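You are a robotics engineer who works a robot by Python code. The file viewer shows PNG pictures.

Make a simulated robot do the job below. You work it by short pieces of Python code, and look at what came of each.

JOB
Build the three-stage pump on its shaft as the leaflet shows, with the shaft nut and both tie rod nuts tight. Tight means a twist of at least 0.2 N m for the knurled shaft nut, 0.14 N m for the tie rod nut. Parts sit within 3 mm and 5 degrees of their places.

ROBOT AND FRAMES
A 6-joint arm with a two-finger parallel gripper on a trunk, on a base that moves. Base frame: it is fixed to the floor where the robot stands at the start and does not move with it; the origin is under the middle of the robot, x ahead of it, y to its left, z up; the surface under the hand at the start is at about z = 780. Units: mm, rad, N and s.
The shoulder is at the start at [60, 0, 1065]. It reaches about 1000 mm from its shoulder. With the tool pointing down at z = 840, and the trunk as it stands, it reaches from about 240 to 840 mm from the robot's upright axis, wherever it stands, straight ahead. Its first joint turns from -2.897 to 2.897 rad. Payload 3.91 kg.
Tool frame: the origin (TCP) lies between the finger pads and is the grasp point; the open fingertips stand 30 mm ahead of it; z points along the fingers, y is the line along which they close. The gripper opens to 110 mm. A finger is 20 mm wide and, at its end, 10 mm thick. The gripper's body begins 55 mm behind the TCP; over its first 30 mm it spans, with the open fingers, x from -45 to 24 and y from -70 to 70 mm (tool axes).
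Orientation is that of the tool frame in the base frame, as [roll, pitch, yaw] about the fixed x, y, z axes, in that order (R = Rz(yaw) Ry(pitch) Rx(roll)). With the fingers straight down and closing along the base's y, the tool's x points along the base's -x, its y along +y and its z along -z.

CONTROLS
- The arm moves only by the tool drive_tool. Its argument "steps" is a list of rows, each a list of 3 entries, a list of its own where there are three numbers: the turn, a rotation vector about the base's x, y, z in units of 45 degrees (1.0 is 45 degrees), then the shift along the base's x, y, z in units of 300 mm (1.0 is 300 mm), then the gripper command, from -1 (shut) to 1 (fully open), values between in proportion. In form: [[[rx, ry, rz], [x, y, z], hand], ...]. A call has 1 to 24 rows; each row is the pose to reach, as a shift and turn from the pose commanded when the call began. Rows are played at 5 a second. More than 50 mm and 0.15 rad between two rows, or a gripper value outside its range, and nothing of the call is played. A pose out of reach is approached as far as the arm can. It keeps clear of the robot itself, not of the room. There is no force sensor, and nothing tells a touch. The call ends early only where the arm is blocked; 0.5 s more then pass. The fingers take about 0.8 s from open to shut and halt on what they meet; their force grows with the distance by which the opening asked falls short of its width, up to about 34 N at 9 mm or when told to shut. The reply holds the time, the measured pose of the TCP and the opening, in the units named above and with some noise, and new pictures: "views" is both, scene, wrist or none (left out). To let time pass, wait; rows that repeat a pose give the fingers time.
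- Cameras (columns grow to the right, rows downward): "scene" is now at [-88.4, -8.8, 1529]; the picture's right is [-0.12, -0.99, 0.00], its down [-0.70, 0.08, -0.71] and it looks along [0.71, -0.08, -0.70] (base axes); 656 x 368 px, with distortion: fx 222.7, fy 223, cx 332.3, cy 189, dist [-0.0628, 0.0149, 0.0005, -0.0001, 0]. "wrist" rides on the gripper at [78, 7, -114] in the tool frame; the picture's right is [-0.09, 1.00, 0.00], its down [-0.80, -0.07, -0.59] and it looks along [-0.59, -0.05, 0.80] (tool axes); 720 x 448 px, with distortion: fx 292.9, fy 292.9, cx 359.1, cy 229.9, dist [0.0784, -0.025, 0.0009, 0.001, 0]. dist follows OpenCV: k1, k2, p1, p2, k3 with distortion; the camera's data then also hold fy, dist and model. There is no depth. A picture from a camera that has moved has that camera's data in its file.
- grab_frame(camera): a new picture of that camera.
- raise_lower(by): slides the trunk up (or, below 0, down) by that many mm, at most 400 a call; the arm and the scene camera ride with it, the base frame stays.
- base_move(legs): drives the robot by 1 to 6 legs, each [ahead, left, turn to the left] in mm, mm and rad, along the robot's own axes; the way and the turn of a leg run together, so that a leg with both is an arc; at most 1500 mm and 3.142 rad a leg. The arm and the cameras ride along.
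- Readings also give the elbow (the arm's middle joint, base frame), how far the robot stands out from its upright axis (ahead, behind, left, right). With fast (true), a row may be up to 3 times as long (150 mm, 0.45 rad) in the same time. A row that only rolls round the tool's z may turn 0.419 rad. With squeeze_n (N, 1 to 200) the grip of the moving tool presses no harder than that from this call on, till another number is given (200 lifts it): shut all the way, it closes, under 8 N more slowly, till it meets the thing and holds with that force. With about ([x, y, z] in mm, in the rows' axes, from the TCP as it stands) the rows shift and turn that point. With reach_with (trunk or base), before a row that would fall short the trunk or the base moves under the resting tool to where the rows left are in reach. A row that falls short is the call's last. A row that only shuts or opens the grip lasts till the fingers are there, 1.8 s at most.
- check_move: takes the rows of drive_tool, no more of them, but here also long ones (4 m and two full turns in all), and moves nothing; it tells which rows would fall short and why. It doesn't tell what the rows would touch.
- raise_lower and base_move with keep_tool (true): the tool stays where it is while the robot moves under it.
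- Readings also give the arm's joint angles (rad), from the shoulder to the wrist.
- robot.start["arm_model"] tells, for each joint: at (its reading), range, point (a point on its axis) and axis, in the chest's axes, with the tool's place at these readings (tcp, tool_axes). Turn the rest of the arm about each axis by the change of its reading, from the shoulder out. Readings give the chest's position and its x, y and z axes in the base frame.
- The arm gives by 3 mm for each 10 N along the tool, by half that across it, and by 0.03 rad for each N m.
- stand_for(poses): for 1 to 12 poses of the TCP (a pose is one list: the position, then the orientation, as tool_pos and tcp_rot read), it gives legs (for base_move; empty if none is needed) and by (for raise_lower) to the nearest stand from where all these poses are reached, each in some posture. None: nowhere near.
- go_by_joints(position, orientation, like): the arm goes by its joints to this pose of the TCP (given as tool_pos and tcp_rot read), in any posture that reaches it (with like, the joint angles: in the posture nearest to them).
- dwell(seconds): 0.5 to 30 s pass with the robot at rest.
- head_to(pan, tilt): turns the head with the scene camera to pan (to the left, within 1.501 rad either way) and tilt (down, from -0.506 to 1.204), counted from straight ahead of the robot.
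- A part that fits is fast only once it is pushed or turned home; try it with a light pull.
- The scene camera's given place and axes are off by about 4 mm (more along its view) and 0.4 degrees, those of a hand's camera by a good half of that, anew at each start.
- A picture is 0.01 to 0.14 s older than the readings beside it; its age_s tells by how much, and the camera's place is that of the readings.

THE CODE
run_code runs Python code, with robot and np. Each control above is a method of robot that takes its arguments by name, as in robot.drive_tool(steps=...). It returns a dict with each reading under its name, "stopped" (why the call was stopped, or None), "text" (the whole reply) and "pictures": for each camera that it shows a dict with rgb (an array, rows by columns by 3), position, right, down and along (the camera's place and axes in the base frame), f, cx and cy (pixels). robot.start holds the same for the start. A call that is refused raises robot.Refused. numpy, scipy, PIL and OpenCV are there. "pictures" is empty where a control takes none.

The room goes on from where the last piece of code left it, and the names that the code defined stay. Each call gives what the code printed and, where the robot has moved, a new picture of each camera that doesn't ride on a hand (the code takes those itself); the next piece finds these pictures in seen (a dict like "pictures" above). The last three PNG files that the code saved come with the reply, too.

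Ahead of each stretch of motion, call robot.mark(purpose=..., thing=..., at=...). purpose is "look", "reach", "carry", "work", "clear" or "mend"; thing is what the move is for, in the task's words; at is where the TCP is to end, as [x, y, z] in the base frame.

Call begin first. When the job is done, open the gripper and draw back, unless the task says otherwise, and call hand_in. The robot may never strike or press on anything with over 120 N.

Request:
begin()

```text
The code runs in /workdir/runs/start0.
clock: 0.0
tool_pos: [218.6, 287.4, 1182.7]
tcp_rot: [-3.141, 0.001, -3.141]
grip_width: 109.9
joint angles: [-1.267, 0.059, 0.0, 1.679, 0.0, 1.403, 1.267]
elbow: [54.9, -22.8, 1499.3]
trunk travel left (down, up): [-480.0, 60.0]
robot x, y, heading: [1.1, -1.2, 0.004]
stands out: [280.0, 280.0, 359.0, 280.0]
chest position: [-0.6, 1.3, 1064.6]
chest axes: [[1.0, 0.0, 0.0002], [0.0, 1.0, -0.0006], [-0.0002, 0.0006, 1.0]]
head pan, tilt: [-0.117, 0.777]
at 0 s; pictures: scene
```

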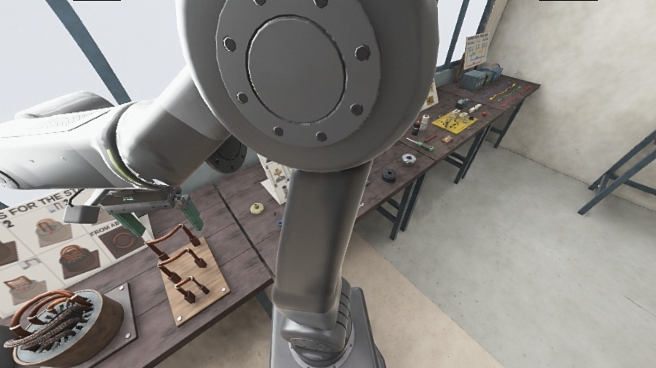

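```python
import pprint
s=robot.start
for k,v in s.items():
    if k!='pictures': print(k, ':', v)
from PIL import Image
for k,v in s['pictures'].items():
    print(k,{a:b for a,b in v.items() if a!='rgb'})
    Image.fromarray(v['rgb']).resize((1968,1104),Image.LANCZOS).save('s0.png')
r=robot.grab_frame(camera='wrist')
print(r['text'])
p=r['pictures']['wrist']
print({a:b for a,b in p.items() if a!='rgb'})
Image.fromarray(p['rgb']).resize((1440,896),Image.LANCZOS).save('w0.png')
print([m for m in dir(robot) if not m.startswith('_')])
```

```text
stopped : None
text : clock: 0.0
tool_pos: [218.6, 287.4, 1182.7]
tcp_rot: [-3.141, 0.001, -3.141]
grip_width: 109.9
joint angles: [-1.267, 0.059, 0.0, 1.679, 0.0, 1.403, 1.267]
elbow: [54.9, -22.8, 1499.3]
trunk travel left (down, up): [-480.0, 60.0]
robot x, y, heading: [1.1, -1.2, 0.004]
stands out: [280.0, 280.0, 359.0, 280.0]
chest position: [-0.6, 1.3, 1064.6]
chest axes: [[1.0, 0.0, 0.0002], [0.0, 1.0, -0.0006], [-0.0002, 0.0006, 1.0]]
head pan, tilt: [-0.117, 0.777]
clock : 0.0
tool_pos : [218.6, 287.4, 1182.7]
tcp_rot : [-3.141, 0.001, -3.141]
grip_width : 109.9
joint angles : [-1.267, 0.059, 0.0, 1.679, 0.0, 1.403, 1.267]
elbow : [54.9, -22.8, 1499.3]
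trunk travel left (down, up) : [-480.0, 60.0]
robot x, y, heading : [1.1, -1.2, 0.004]
stands out : [280.0, 280.0, 359.0, 280.0]
chest position : [-0.6, 1.3, 1064.6]
chest axes : [[1.0, 0.0, 0.0002], [0.0, 1.0, -0.0006], [-0.0002, 0.0006, 1.0]]
head pan, tilt : [-0.117, 0.777]
arm_model : {'at': [-1.26711, 0.05882, 0.0, 1.6797, 0.0, 1.40307, 1.26711], 'range': [[-2.86234, 2.86234], [-1.46608, 2.05949], [0.0, 0.0], [0.03491, 2.6529], [-2.86234, 2.86234], [-2.00713, 2.00713], [-3.00197, 3.00197]], 'point': [[60.2, -0.5, -179.9], [60.2, -0.6, 0.1], [62.5, 6.5, 128.9], [53.0, -24.4, 432.3], [84.4, 76.0, 363.8], [218.7, 286.9, 323.1], [218.7, 287.0, 253.1]], 'axis': [[-0.0002, 0.0006, -1.0], [-0.9543, 0.299, 0.0004], [0.0, 0.0, 0.0], [-0.9543, 0.299, 0.0004], [0.2947, 0.941, -0.1664], [-0.9543, 0.299, 0.0004], [-0.0002, 0.0006, -1.0]], 'slides': [False, False, False, False, False, False, False], 'tcp': [218.7, 287.0, 118.1], 'tool_axes': [[-1.0, 0.0, 0.0002], [0.0, 1.0, 0.0006], [-0.0002, 0.0006, -1.0]]}
scene {'position': array([ -88.4,   -8.8, 1529. ]), 'right': array([-1.174e-01, -9.931e-01,  6.000e-04]), 'down': array([-0.6962,  0.0819, -0.7132]), 'along': array([ 0.7082, -0.0842, -0.701 ]), 'f': 222.7, 'cx': 332.3, 'cy': 189.0, 'fy': 223.0, 'dist': array([-0.0628,  0.0149,  0.0005, -0.0001,  0.    ]), 'model': 'radial', 'age_s': 0.101}
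wrist {'position': array([ 140.7,  294.6, 1295.9]), 'right': array([ 8.990e-02,  9.959e-01, -7.000e-04]), 'down': array([ 0.8009, -0.0719,  0.5944]), 'along': array([ 0.592 , -0.054 , -0.8041]), 'f': 292.9, 'cx': 359.1, 'cy': 229.9, 'fy': 292.9, 'dist': array([ 0.0784, -0.025 ,  0.0009,  0.001 ,  0.    ]), 'model': 'radial', 'age_s': 0.115}
taken
{'position': array([ 140.7,  294.6, 1295.9]), 'right': array([ 8.990e-02,  9.959e-01, -7.000e-04]), 'down': array([ 0.8009, -0.0719,  0.5944]), 'along': array([ 0.592 , -0.054 , -0.8041]), 'f': 292.9, 'cx': 359.1, 'cy': 229.9, 'fy': 292.9, 'dist': array([ 0.0784, -0.025 ,  0.0009,  0.001 ,  0.    ]), 'model': 'radial', 'age_s': 0.115}
['Refused', 'start']
at 0 s; pictures: s0.png, w0.png
```

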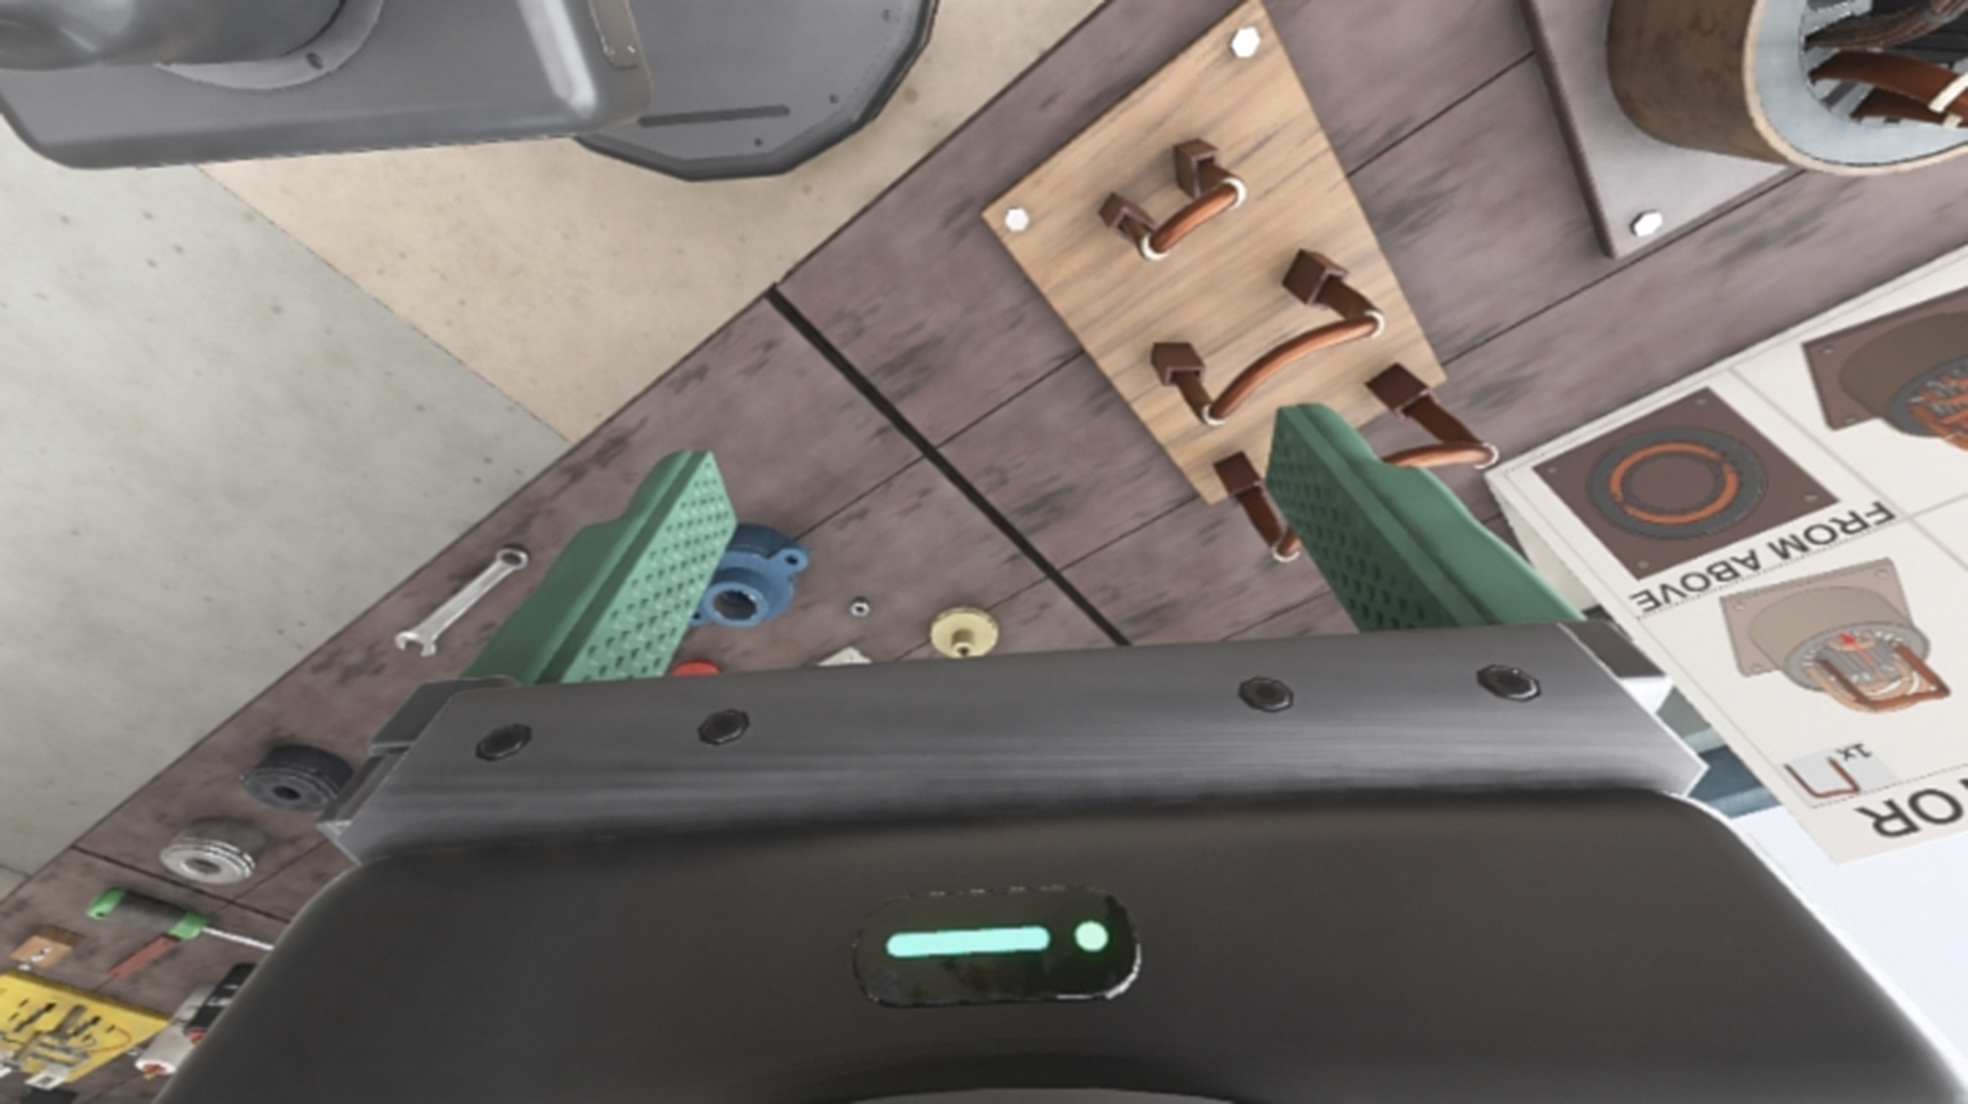

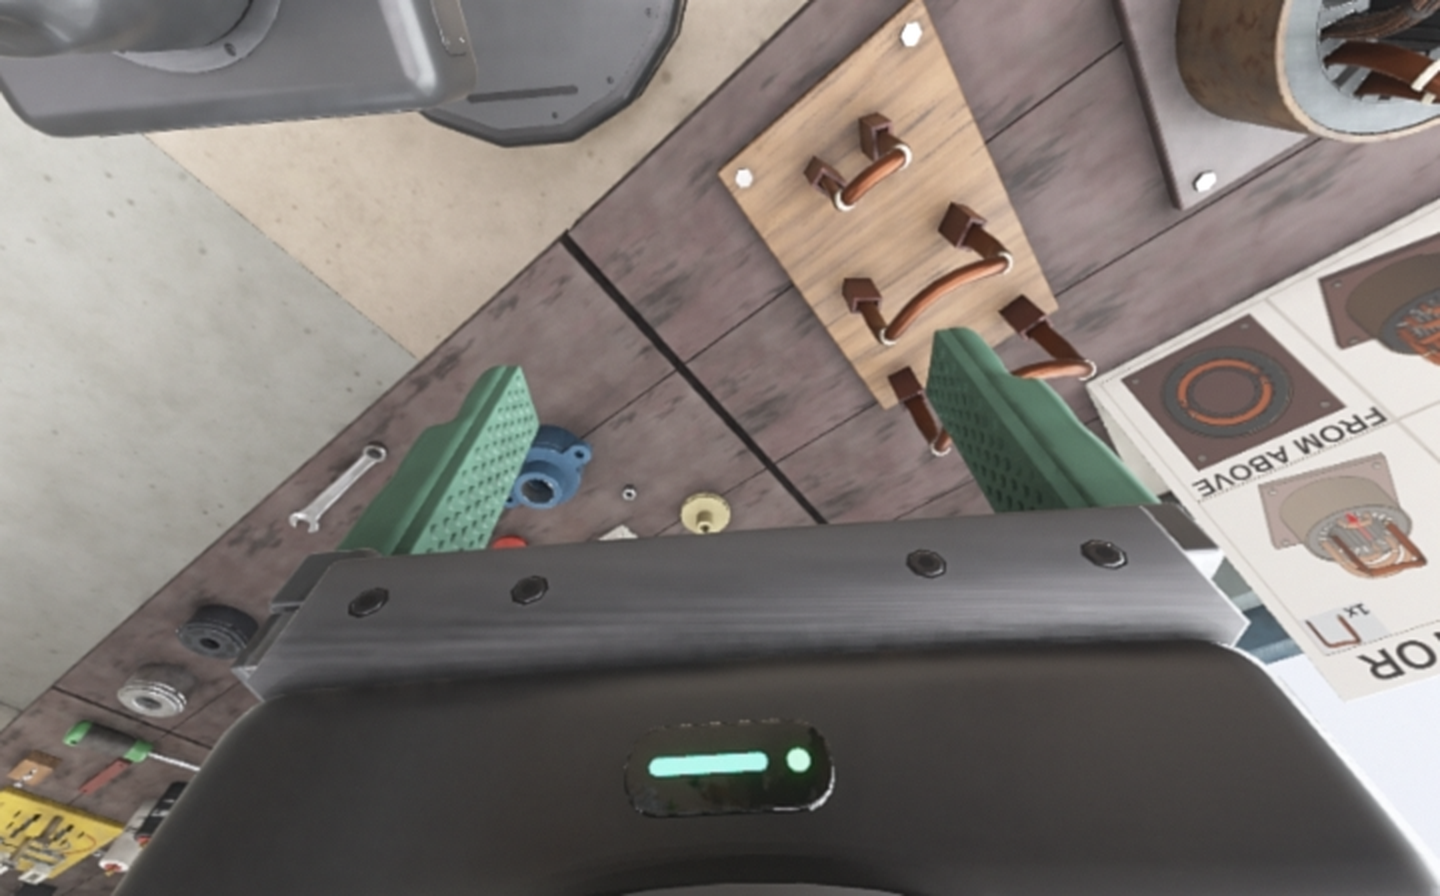

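```python
import cv2, numpy as np
from PIL import Image, ImageDraw
from scipy.spatial.transform import Rotation as Rot
np.set_printoptions(precision=3,suppress=True)
def Kof(p): return np.array([[p['f'],0,p['cx']],[0,p.get('fy',p['f']),p['cy']],[0,0,1.]])
def Rc(p):
    M=np.stack([p['right'],p['down'],p['along']],1)
    U,S,Vt=np.linalg.svd(M); return U@Vt
def ray(p,u,v):
    xy=cv2.undistortPointsIter(np.array([[[u,v]]],float),Kof(p),np.array(p['dist'],float),None,None,(3,100,1e-9))[0,0]
    d=Rc(p)@np.array([xy[0],xy[1],1.]); return np.array(p['position'],float), d/np.linalg.norm(d)
def onz(p,u,v,z=780):
    o,d=ray(p,u,v); return o+d*(z-o[2])/d[2]
def proj(p,X):
    X=np.atleast_2d(np.array(X,float)); Xc=(X-p['position'])@Rc(p)
    uv,_=cv2.projectPoints(Xc,np.zeros(3),np.zeros(3),Kof(p),np.array(p['dist'],float))
    return uv.reshape(-1,2)
def tri(obs):
    A=np.zeros((3,3));b=np.zeros(3)
    for p,u,v in obs:
        o,d=ray(p,u,v);M=np.eye(3)-np.outer(d,d);A+=M;b+=M@o
    X=np.linalg.solve(A,b)
    return X,[np.round(proj(p,X)[0]-[u,v],1) for p,u,v in obs]
def crop(p,name,x0,y0,x1,y1,s=4,grid=None):
    im=Image.fromarray(p['rgb'] if isinstance(p,dict) else p).crop((x0,y0,x1,y1)).resize(((x1-x0)*s,(y1-y0)*s),Image.BICUBIC)
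    if grid:
        d=ImageDraw.Draw(im)
        for x in range((x0//grid+1)*grid,x1,grid):
            d.line([((x-x0+.5)*s,0),((x-x0+.5)*s,8)],fill=(255,255,0)); d.text(((x-x0+.5)*s+2,8),str(x),fill=(255,255,0))
        for y in range((y0//grid+1)*grid,y1,grid):
            d.line([(0,(y-y0+.5)*s),(8,(y-y0+.5)*s)],fill=(255,255,0)); d.text((10,(y-y0+.5)*s-5),str(y),fill=(255,255,0))
    im.save(name); return im
S0=robot.start['pictures']['scene']; W0=robot.start['pictures']['wrist']
for n,(u,v) in dict(edge1=(566/2,232/2),edge2=(810/2,0),edge3=(0,735/2),wrench=(340/2,487/2),blue=(545/2,465/2),nut=(629/2,492/2),imp=(705/2,512/2),dark=(216/2,630/2),light=(154/2,690/2)).items():
    print(n,onz(W0,u,v))
for n,(u,v) in dict(imp=(257,208),dark=(389,175),light=(409,158),edge=(272,277),edge_r=(541,86)).items():
    print(n,onz(S0,u,v))
crop(S0,'a.png',200,60,500,300,5,20)
```

```text
edge1 [271.551 153.753 780.   ]
edge2 [140.201 356.455 780.   ]
edge3 [ 943.987 -887.941  780.   ]
wrench [ 520.049 -159.724  780.   ]
blue [510.517  70.202 780.   ]
nut [556.833 154.597 780.   ]
imp [594.843 237.711 780.   ]
dark [ 739.045 -426.754  780.   ]
light [ 857.239 -586.571  780.   ]
imp [588.011 247.739 780.   ]
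dark [ 736.267 -400.873  780.   ]
light [ 865.542 -558.311  780.   ]
edge [262.441 159.113 780.   ]
edge_r [ 1900.012 -2374.496   780.   ]
at 0 s; pictures: a.png
```

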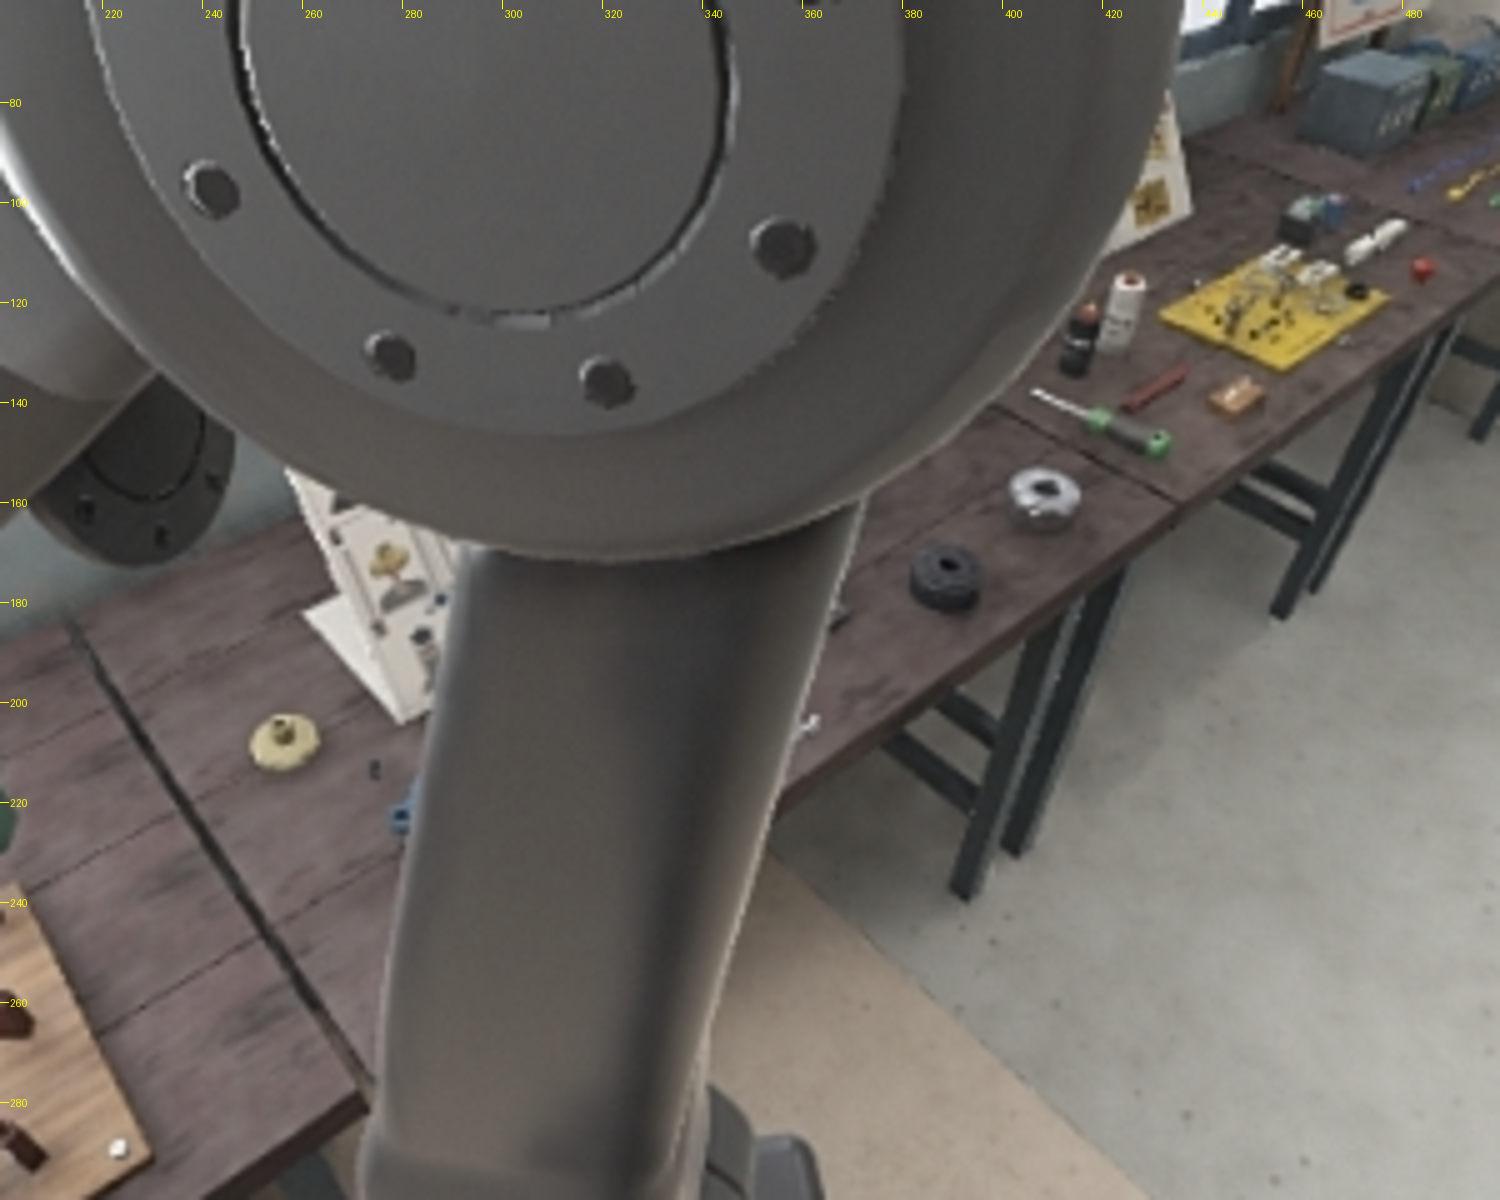

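```python
print(onz(S0,435,160), onz(S0,280,204), onz(S0,260,182), onz(S0,212,183), onz(S0,368,183))
th=0.572
D=np.array([238.,-439.])
V=np.array([[np.sin(th)/th,-(1-np.cos(th))/th],[(1-np.cos(th))/th,np.sin(th)/th]])
al=np.linalg.solve(V,D); print(al)
robot.mark(purpose='look',thing='pump parts and leaflet',at=[266,-79,1183])
r=robot.base_move(legs=[[float(al[0]),float(al[1]),th]])
print(r['text'])
W1=robot.grab_frame(camera='wrist')['pictures']['wrist']
S1=r['pictures']['scene']
crop(W1,'w.png',0,0,720,448,2,50)
crop(S1,'s.png',0,0,656,368,3,50)
```

```text
[ 831.821 -699.832  780.   ] [600.261 146.56  780.   ] [759.927 253.624 780.   ] [781.744 496.185 780.   ] [ 689.667 -278.94   780.   ]
[ 105.921 -495.033]
clock: 3.1
tool_pos: [262.4, -76.8, 1183.0]
tcp_rot: [-3.142, 0.0, -2.575]
grip_width: 109.9
joint angles: [-1.267, 0.059, 0.0, 1.679, 0.0, 1.403, 1.267]
elbow: [288.4, -428.9, 1499.5]
trunk travel left (down, up): [-480.0, 60.0]
robot x, y, heading: [232.7, -437.4, 0.566]
stands out: [280.0, 280.0, 359.0, 280.0]
chest position: [232.1, -436.4, 1065.3]
chest axes: [[0.843, 0.5379, 0.0003], [-0.5379, 0.843, -0.001], [-0.0008, 0.0007, 1.0]]
head pan, tilt: [-0.117, 0.777]
at 3 s; pictures: scene, w.png, s.png
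```

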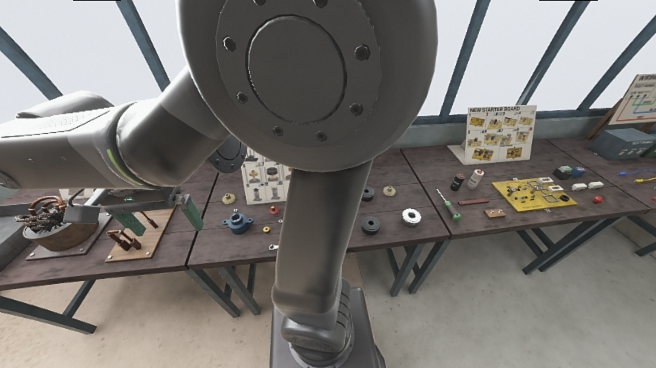

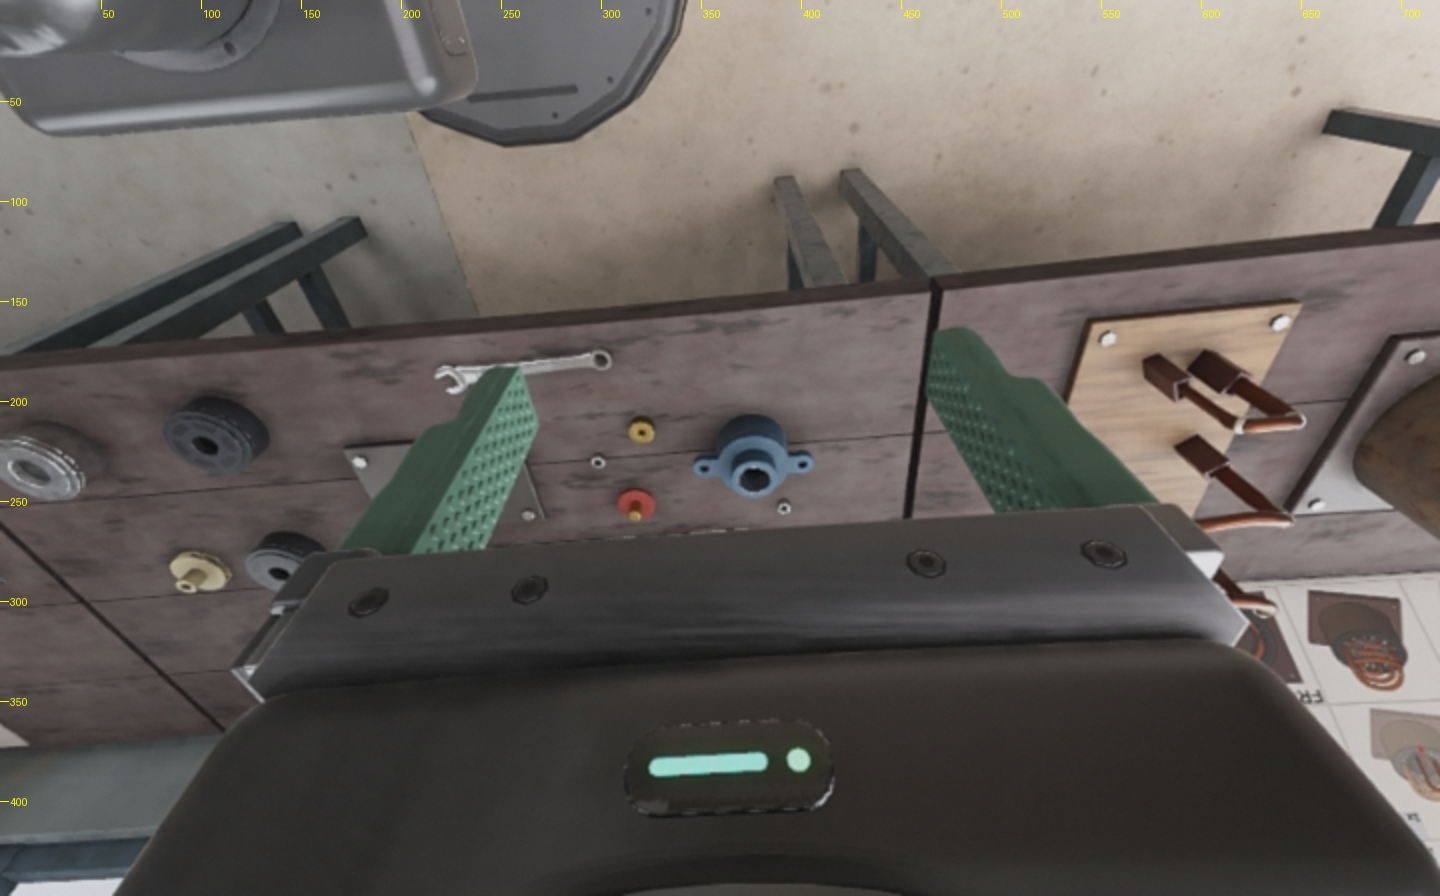

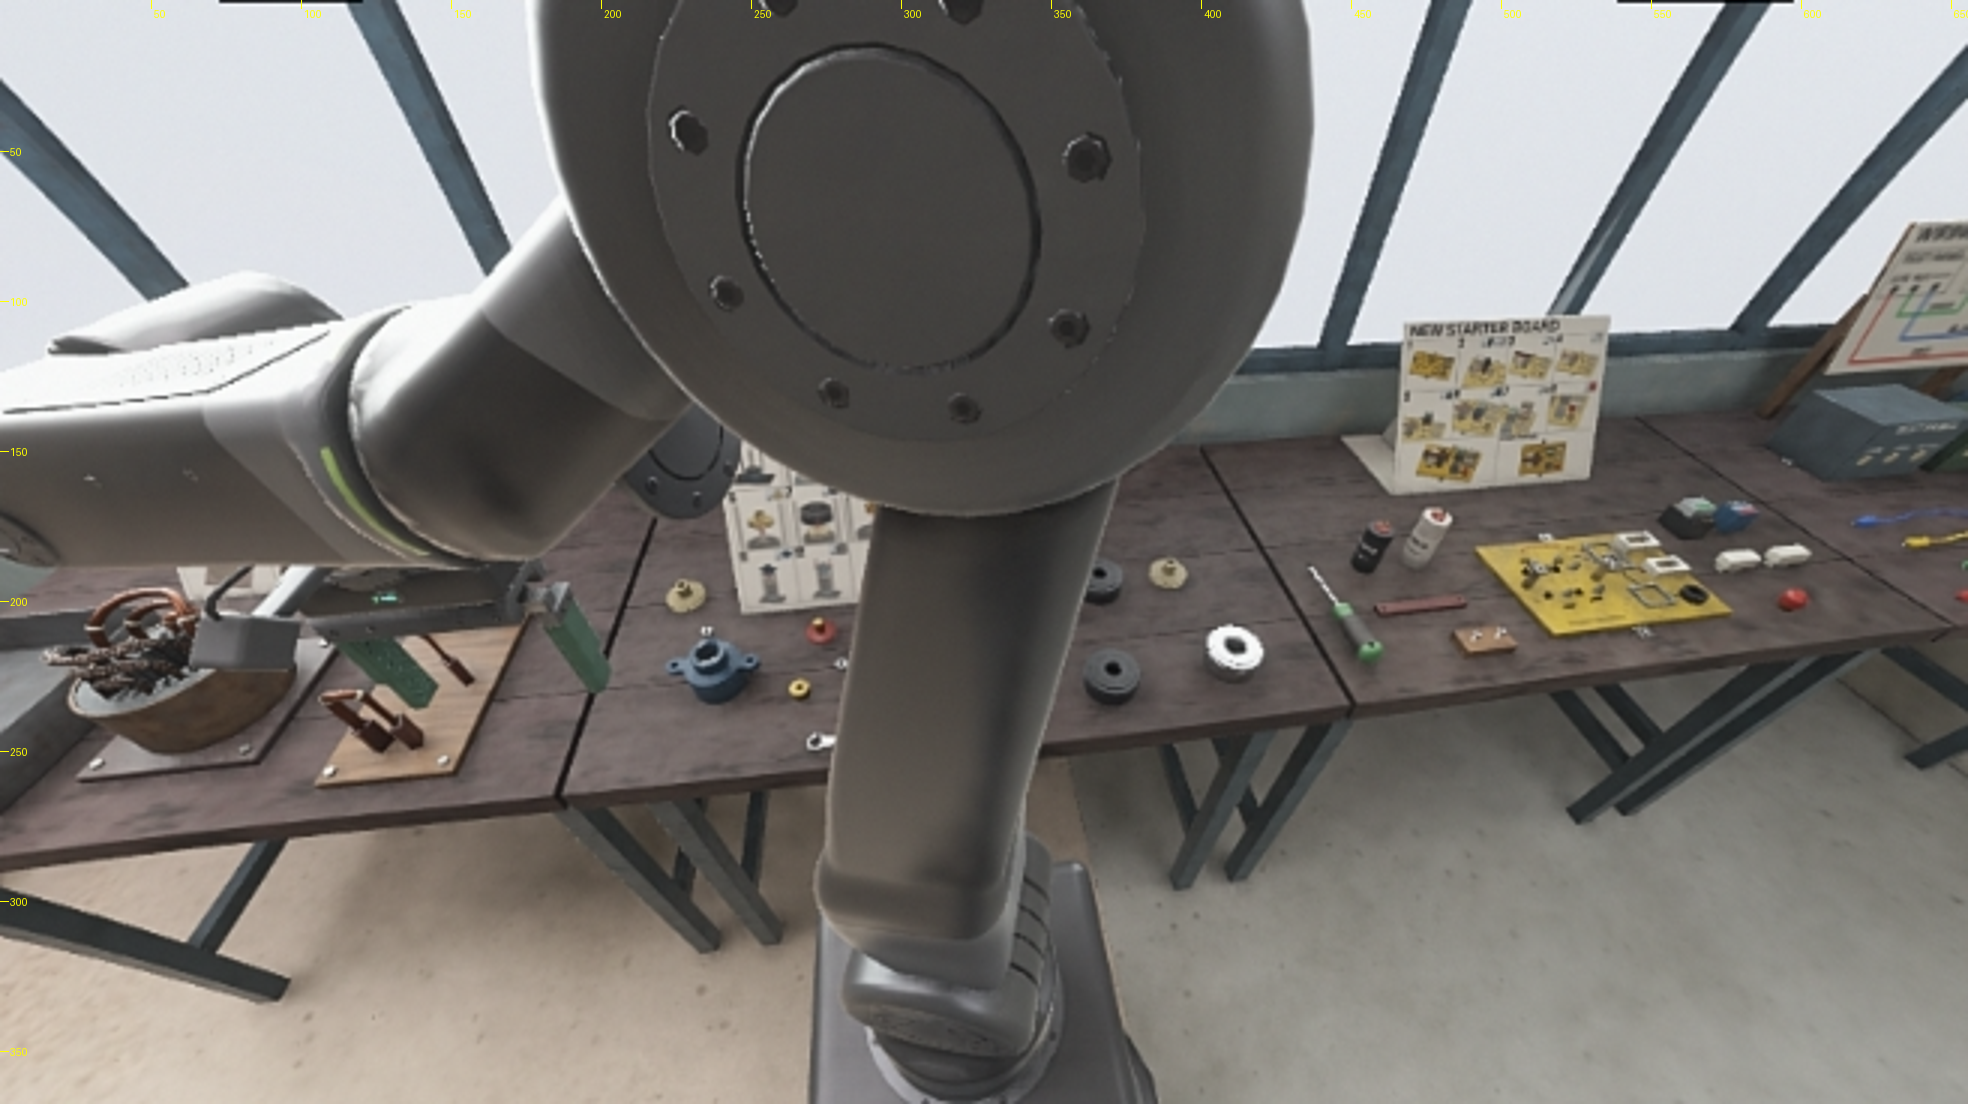

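```python
H=0.566; O=np.array([232.7,-437.4,0.])
RL=Rot.from_euler('z',H).as_matrix()
def L(X): return (np.array(X,float)-O)@RL      # base -> local (ahead, left, z)
def B(x): return np.array(x,float)@RL.T+O
for n,(u,v) in dict(edgeL=(187,266),edgeR=(450,236),leafBL=(247,204),leafBm=(286,201),imp1=(228,199),blue=(238,227),red=(273,210),brass=(266,230),nutA=(235,211),nutB=(280,221),wr=(272,247),dark1=(370,228),dark2=(366,196),imp2=(389,192),light=(411,220),leaf2BL=(464,164),leaf2BR=(530,159)).items():
    print(n,L(onz(S1,u,v)))
print()
for n,(u,v) in dict(edgeL=(468,144),imp2=(99,285),blue=(376,222),red=(318,252),brass=(320,215),nutA=(392,254),nutB=(298,231),wr=(300,180),wr2=(224,188),dark1=(108,213),dark2=(143,278),light=(25,226),p1=(172,224),p2=(271,259)).items():
    print(n,L(onz(W1,u,v)))
print(L(W1['position']),L(S1['position']),L(r['tool_pos']))
crop(S1,'s.png',200,120,440,270,7,20)
```

```text
edgeL [334.208 472.945 780.   ]
edgeR [ 348.07  -535.981  780.   ]
leafBL [617.473 297.585 780.   ]
leafBm [616.027 121.5   780.   ]
imp1 [659.158 391.731 780.   ]
blue [491.82  315.578 780.   ]
red [568.5   176.944 780.   ]
brass [464.279 197.964 780.   ]
nutA [581.287 344.639 780.   ]
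nutB [504.158 143.215 780.   ]
wr [382.274 167.917 780.   ]
dark1 [ 426.102 -224.056  780.   ]
dark2 [ 605.171 -247.788  780.   ]
imp2 [ 618.262 -362.69   780.   ]
light [ 445.212 -406.993  780.   ]
leaf2BL [ 782.48  -847.594  780.   ]
leaf2BR [  786.458 -1279.495   780.   ]

edgeL [348.084 471.192 780.   ]
imp2 [ 633.025 -381.825  780.   ]
blue [503.043 300.247 780.   ]
red [576.458 161.86  780.   ]
brass [475.092 183.363 780.   ]
nutA [596.984 332.618 780.   ]
nutB [512.705 128.472 780.   ]
wr [391.394 158.305 780.   ]
wr2 [397.011   7.399 780.   ]
dark1 [ 435.24  -241.835  780.   ]
dark2 [ 620.271 -268.752  780.   ]
light [ 452.25  -424.084  780.   ]
p1 [ 472.098 -130.015  780.   ]
p2 [588.247  48.641 780.   ]
[ 140.821  296.052 1296.3  ] [ -87.727   -8.478 1528.9  ] [ 218.444  288.439 1183.   ]
at 3 s; pictures: s.png
```

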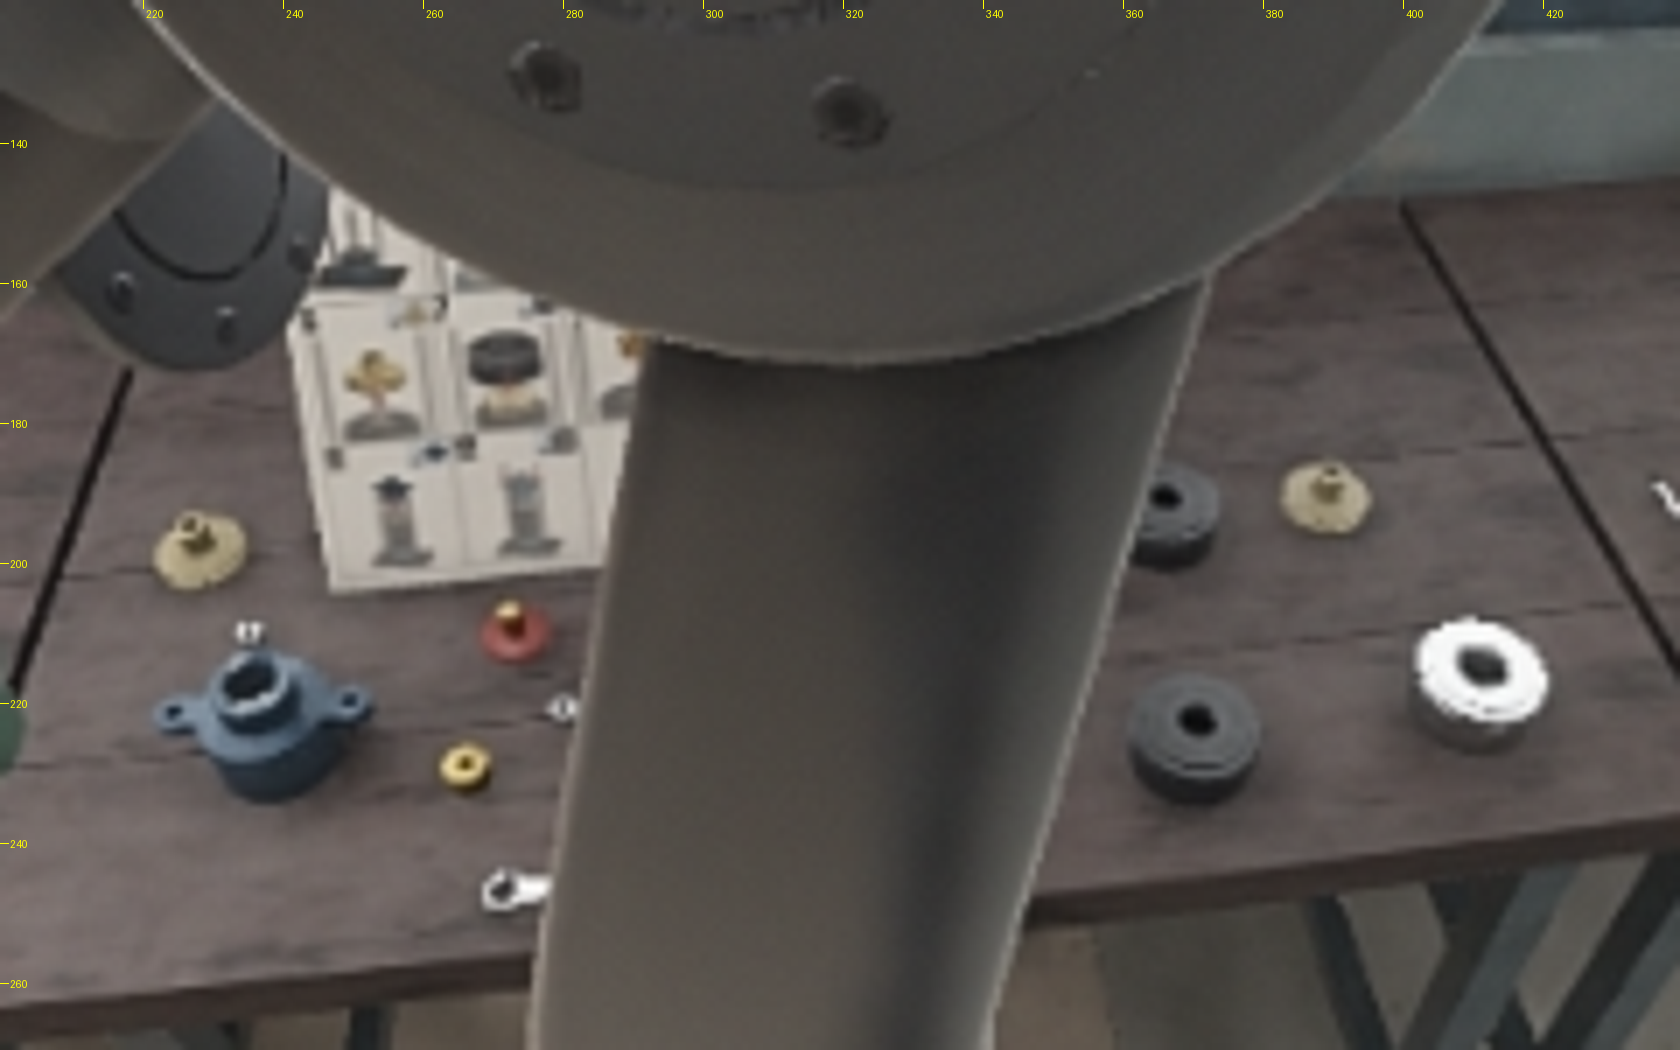

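```python
def ony(p,u,v,y):
    o,d=ray(p,u,v); o=L(o); d=d@RL; return o+d*(y-o[1])/d[1]
for uv in [(247,204),(244,183),(241,164)]: print(ony(S1,*uv,297.6))
for uv in [(530,159),(536.5,105.5)]: print(ony(S1,*uv,-1279.5))

RD=np.diag([-1.,1,-1])
def Rl(yaw=0,pitch=0,roll=0):
    return Rot.from_euler('z',yaw,degrees=True).as_matrix()@Rot.from_euler('y',-pitch,degrees=True).as_matrix()@Rot.from_euler('x',roll,degrees=True).as_matrix()@RD
def meas(r): return L(r['tool_pos']), RL.T@Rot.from_euler('xyz',r['tcp_rot']).as_matrix()
class St: pass
st=St(); st.p=np.array([218.6,288.0,1183.0]); st.R=Rl(); st.w=110.; st.last=r
def show(r):
    p,R=meas(r); e=Rot.from_matrix(R@st.R.T).as_rotvec()
    print('t',r['clock'],'pos',p.round(1),'err',(p-st.p).round(1),'roterr',e.round(3),'w',r['grip_width'],'stop',r['stopped'],'q',r['joint angles'])
def torows(P):
    rows=[]
    for p,R,w in P:
        rv=RL@Rot.from_matrix(R@st.R.T).as_rotvec()
        rows.append([(rv/(np.pi/4)).tolist(),(RL@(np.array(p)-st.p)/300).tolist(),float(np.clip(w/55-1,-1,1))])
    return rows
def play(P,views=None,quiet=False,**kw):
    for i in range(0,len(P),24):
        Q=P[i:i+24]
        a=dict(steps=torows(Q),**kw)
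        if views and i+24>=len(P): a['views']=views
        r=robot.drive_tool(**a)
        st.p,st.R,st.w=np.array(Q[-1][0],float),Q[-1][1],Q[-1][2]; st.last=r
        if not quiet or r['stopped']: show(r)
        if r['stopped']:
            print(r['text']); break
    return r
def plan(wps,v=45.,wv=0.14,acc=18.,blend=30.,start=None):
    """wps: list of (pos,R or None,width or None). Smooth path through the corners."""
    p0,R0,w0=start if start else (st.p,st.R,st.w)
    K=[(np.array(p0,float),R0,w0)]
    for p,R,w in wps: K.append((np.array(p,float),K[-1][1] if R is None else R,K[-1][2] if w is None else w))
    pts=[];Rs=[];ws=[]
    for (a,Ra,wa),(b,Rb,wb) in zip(K[:-1],K[1:]):
        rv=Rot.from_matrix(Rb@Ra.T).as_rotvec()
        n=max(2,int(max(np.linalg.norm(b-a),np.linalg.norm(rv)*v/wv)))
        for s in np.arange(n)/n:
            pts.append(a+(b-a)*s);Rs.append(Rot.from_rotvec(rv*s).as_matrix()@Ra);ws.append(wa+(wb-wa)*s)
    pts.append(K[-1][0]);Rs.append(K[-1][1]);ws.append(K[-1][2])
    pts=np.array(pts);N=len(pts);sm=pts.copy()
    for i in range(N):
        h=int(min(blend,i,N-1-i)); sm[i]=pts[i-h:i+h+1].mean(0)
    s=np.arange(N,dtype=float);T=N-1
    vel=np.minimum(v,np.sqrt(2*acc*np.minimum(s[:-1]+.5,T-s[:-1]-.5)))
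    t=np.concatenate([[0],np.cumsum(1/vel)])
    n=max(1,int(np.ceil(t[-1]-0.3)))
    idx=np.round(np.interp(np.arange(1,n+1)/n*t[-1],t,s)).astype(int)
    return [(sm[i],Rs[i],ws[i]) for i in idx]
def go(wps,views=None,v=45.,wv=0.135,acc=18.,blend=30.,**kw):
    return play(plan(wps,v,wv,acc,blend),views=views,**kw)
def chk(wps):
    P=[(np.array(p,float),R,st.w) for p,R in wps]
    c=robot.check_move(steps=torows(P)); print(c['text']); return c
def wrist(n=1):
    ps=[robot.grab_frame(camera='wrist')['pictures']['wrist'] for _ in range(n)]
    p=dict(ps[-1]); p['rgb']=np.clip(np.mean([q['rgb'].astype(float) for q in ps],0)+.5,0,255).astype(np.uint8)
    for k in ['position','right','down','along']: p[k]=np.mean([q[k] for q in ps],0)
    return p
print(meas(r))
chk([((490,120,1130),Rl(0,42))])
```

```text
[617.508 297.6   779.963]
[670.194 297.6   860.941]
[712.189 297.6   934.85 ]
[  786.461 -1279.5     779.997]
[  943.304 -1279.5    1034.72 ]
(array([ 218.444,  288.439, 1183.   ]), array([[-1.   , -0.001, -0.   ],
       [-0.001,  1.   ,  0.   ],
       [-0.   ,  0.   , -1.   ]]))
every row is in reach
at 3 s; pictures: scene
```

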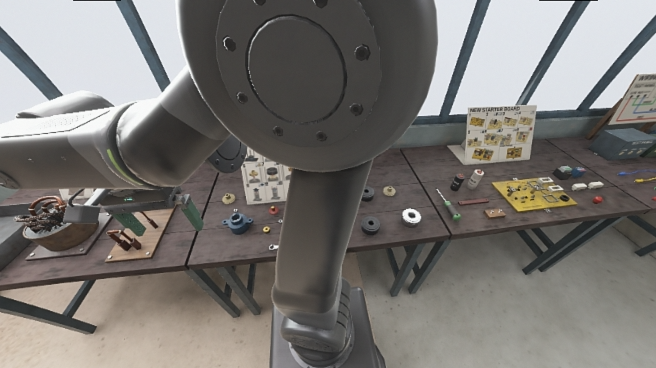

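```python
tgt=np.array([520,105,1090.])
robot.mark(purpose='look',thing='leaflet',at=B(tgt).tolist())
r=go([(tgt,Rl(0,35),110)])
W2=wrist(4)
Image.fromarray(W2['rgb'][::-1,::-1]).crop((100,140,620,448)).resize((2080,1232),Image.LANCZOS).save('w.png')
crop(W2,'w2.png',0,0,720,448,2,50)
```

```text
t 5.8 pos [ 521.9  104.9 1088.5] err [ 1.9 -0.1 -1.5] roterr [ 0.002 -0.     0.004] w 109.9 stop None q [-0.438, 0.302, 0.0, 1.944, -0.653, 0.407, 0.977]
at 6 s; pictures: scene, w2.png
```

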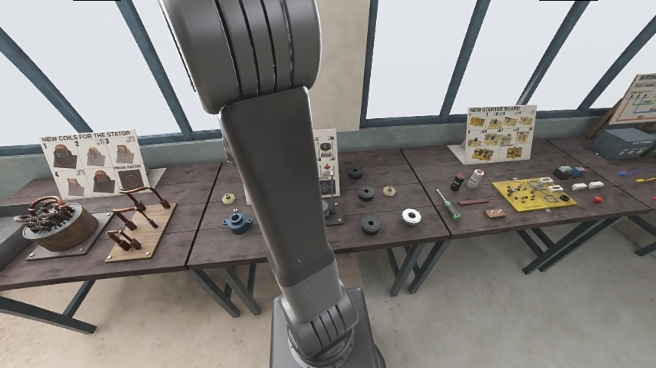

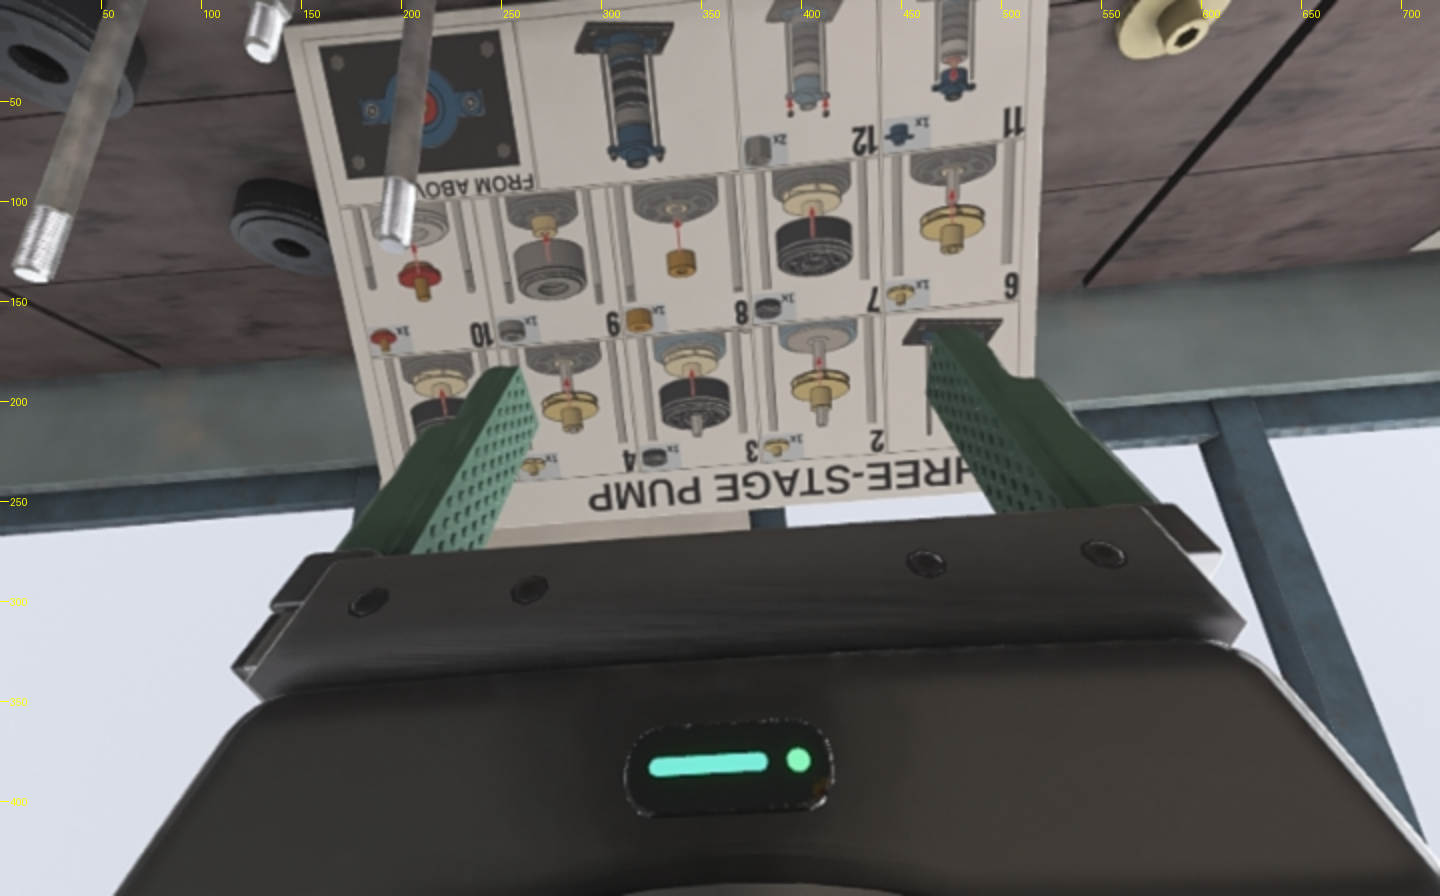

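```python
W2=wrist(8)
im=W2['rgb'][0:270,130:530][::-1,::-1]
Image.fromarray(im).resize((2000,1350),Image.LANCZOS).save('w.png')
S2=seen['scene']
crop(S2,'s.png',280,110,440,260,8,20)
```

```text
at 6 s; pictures: w.png, s.png
```

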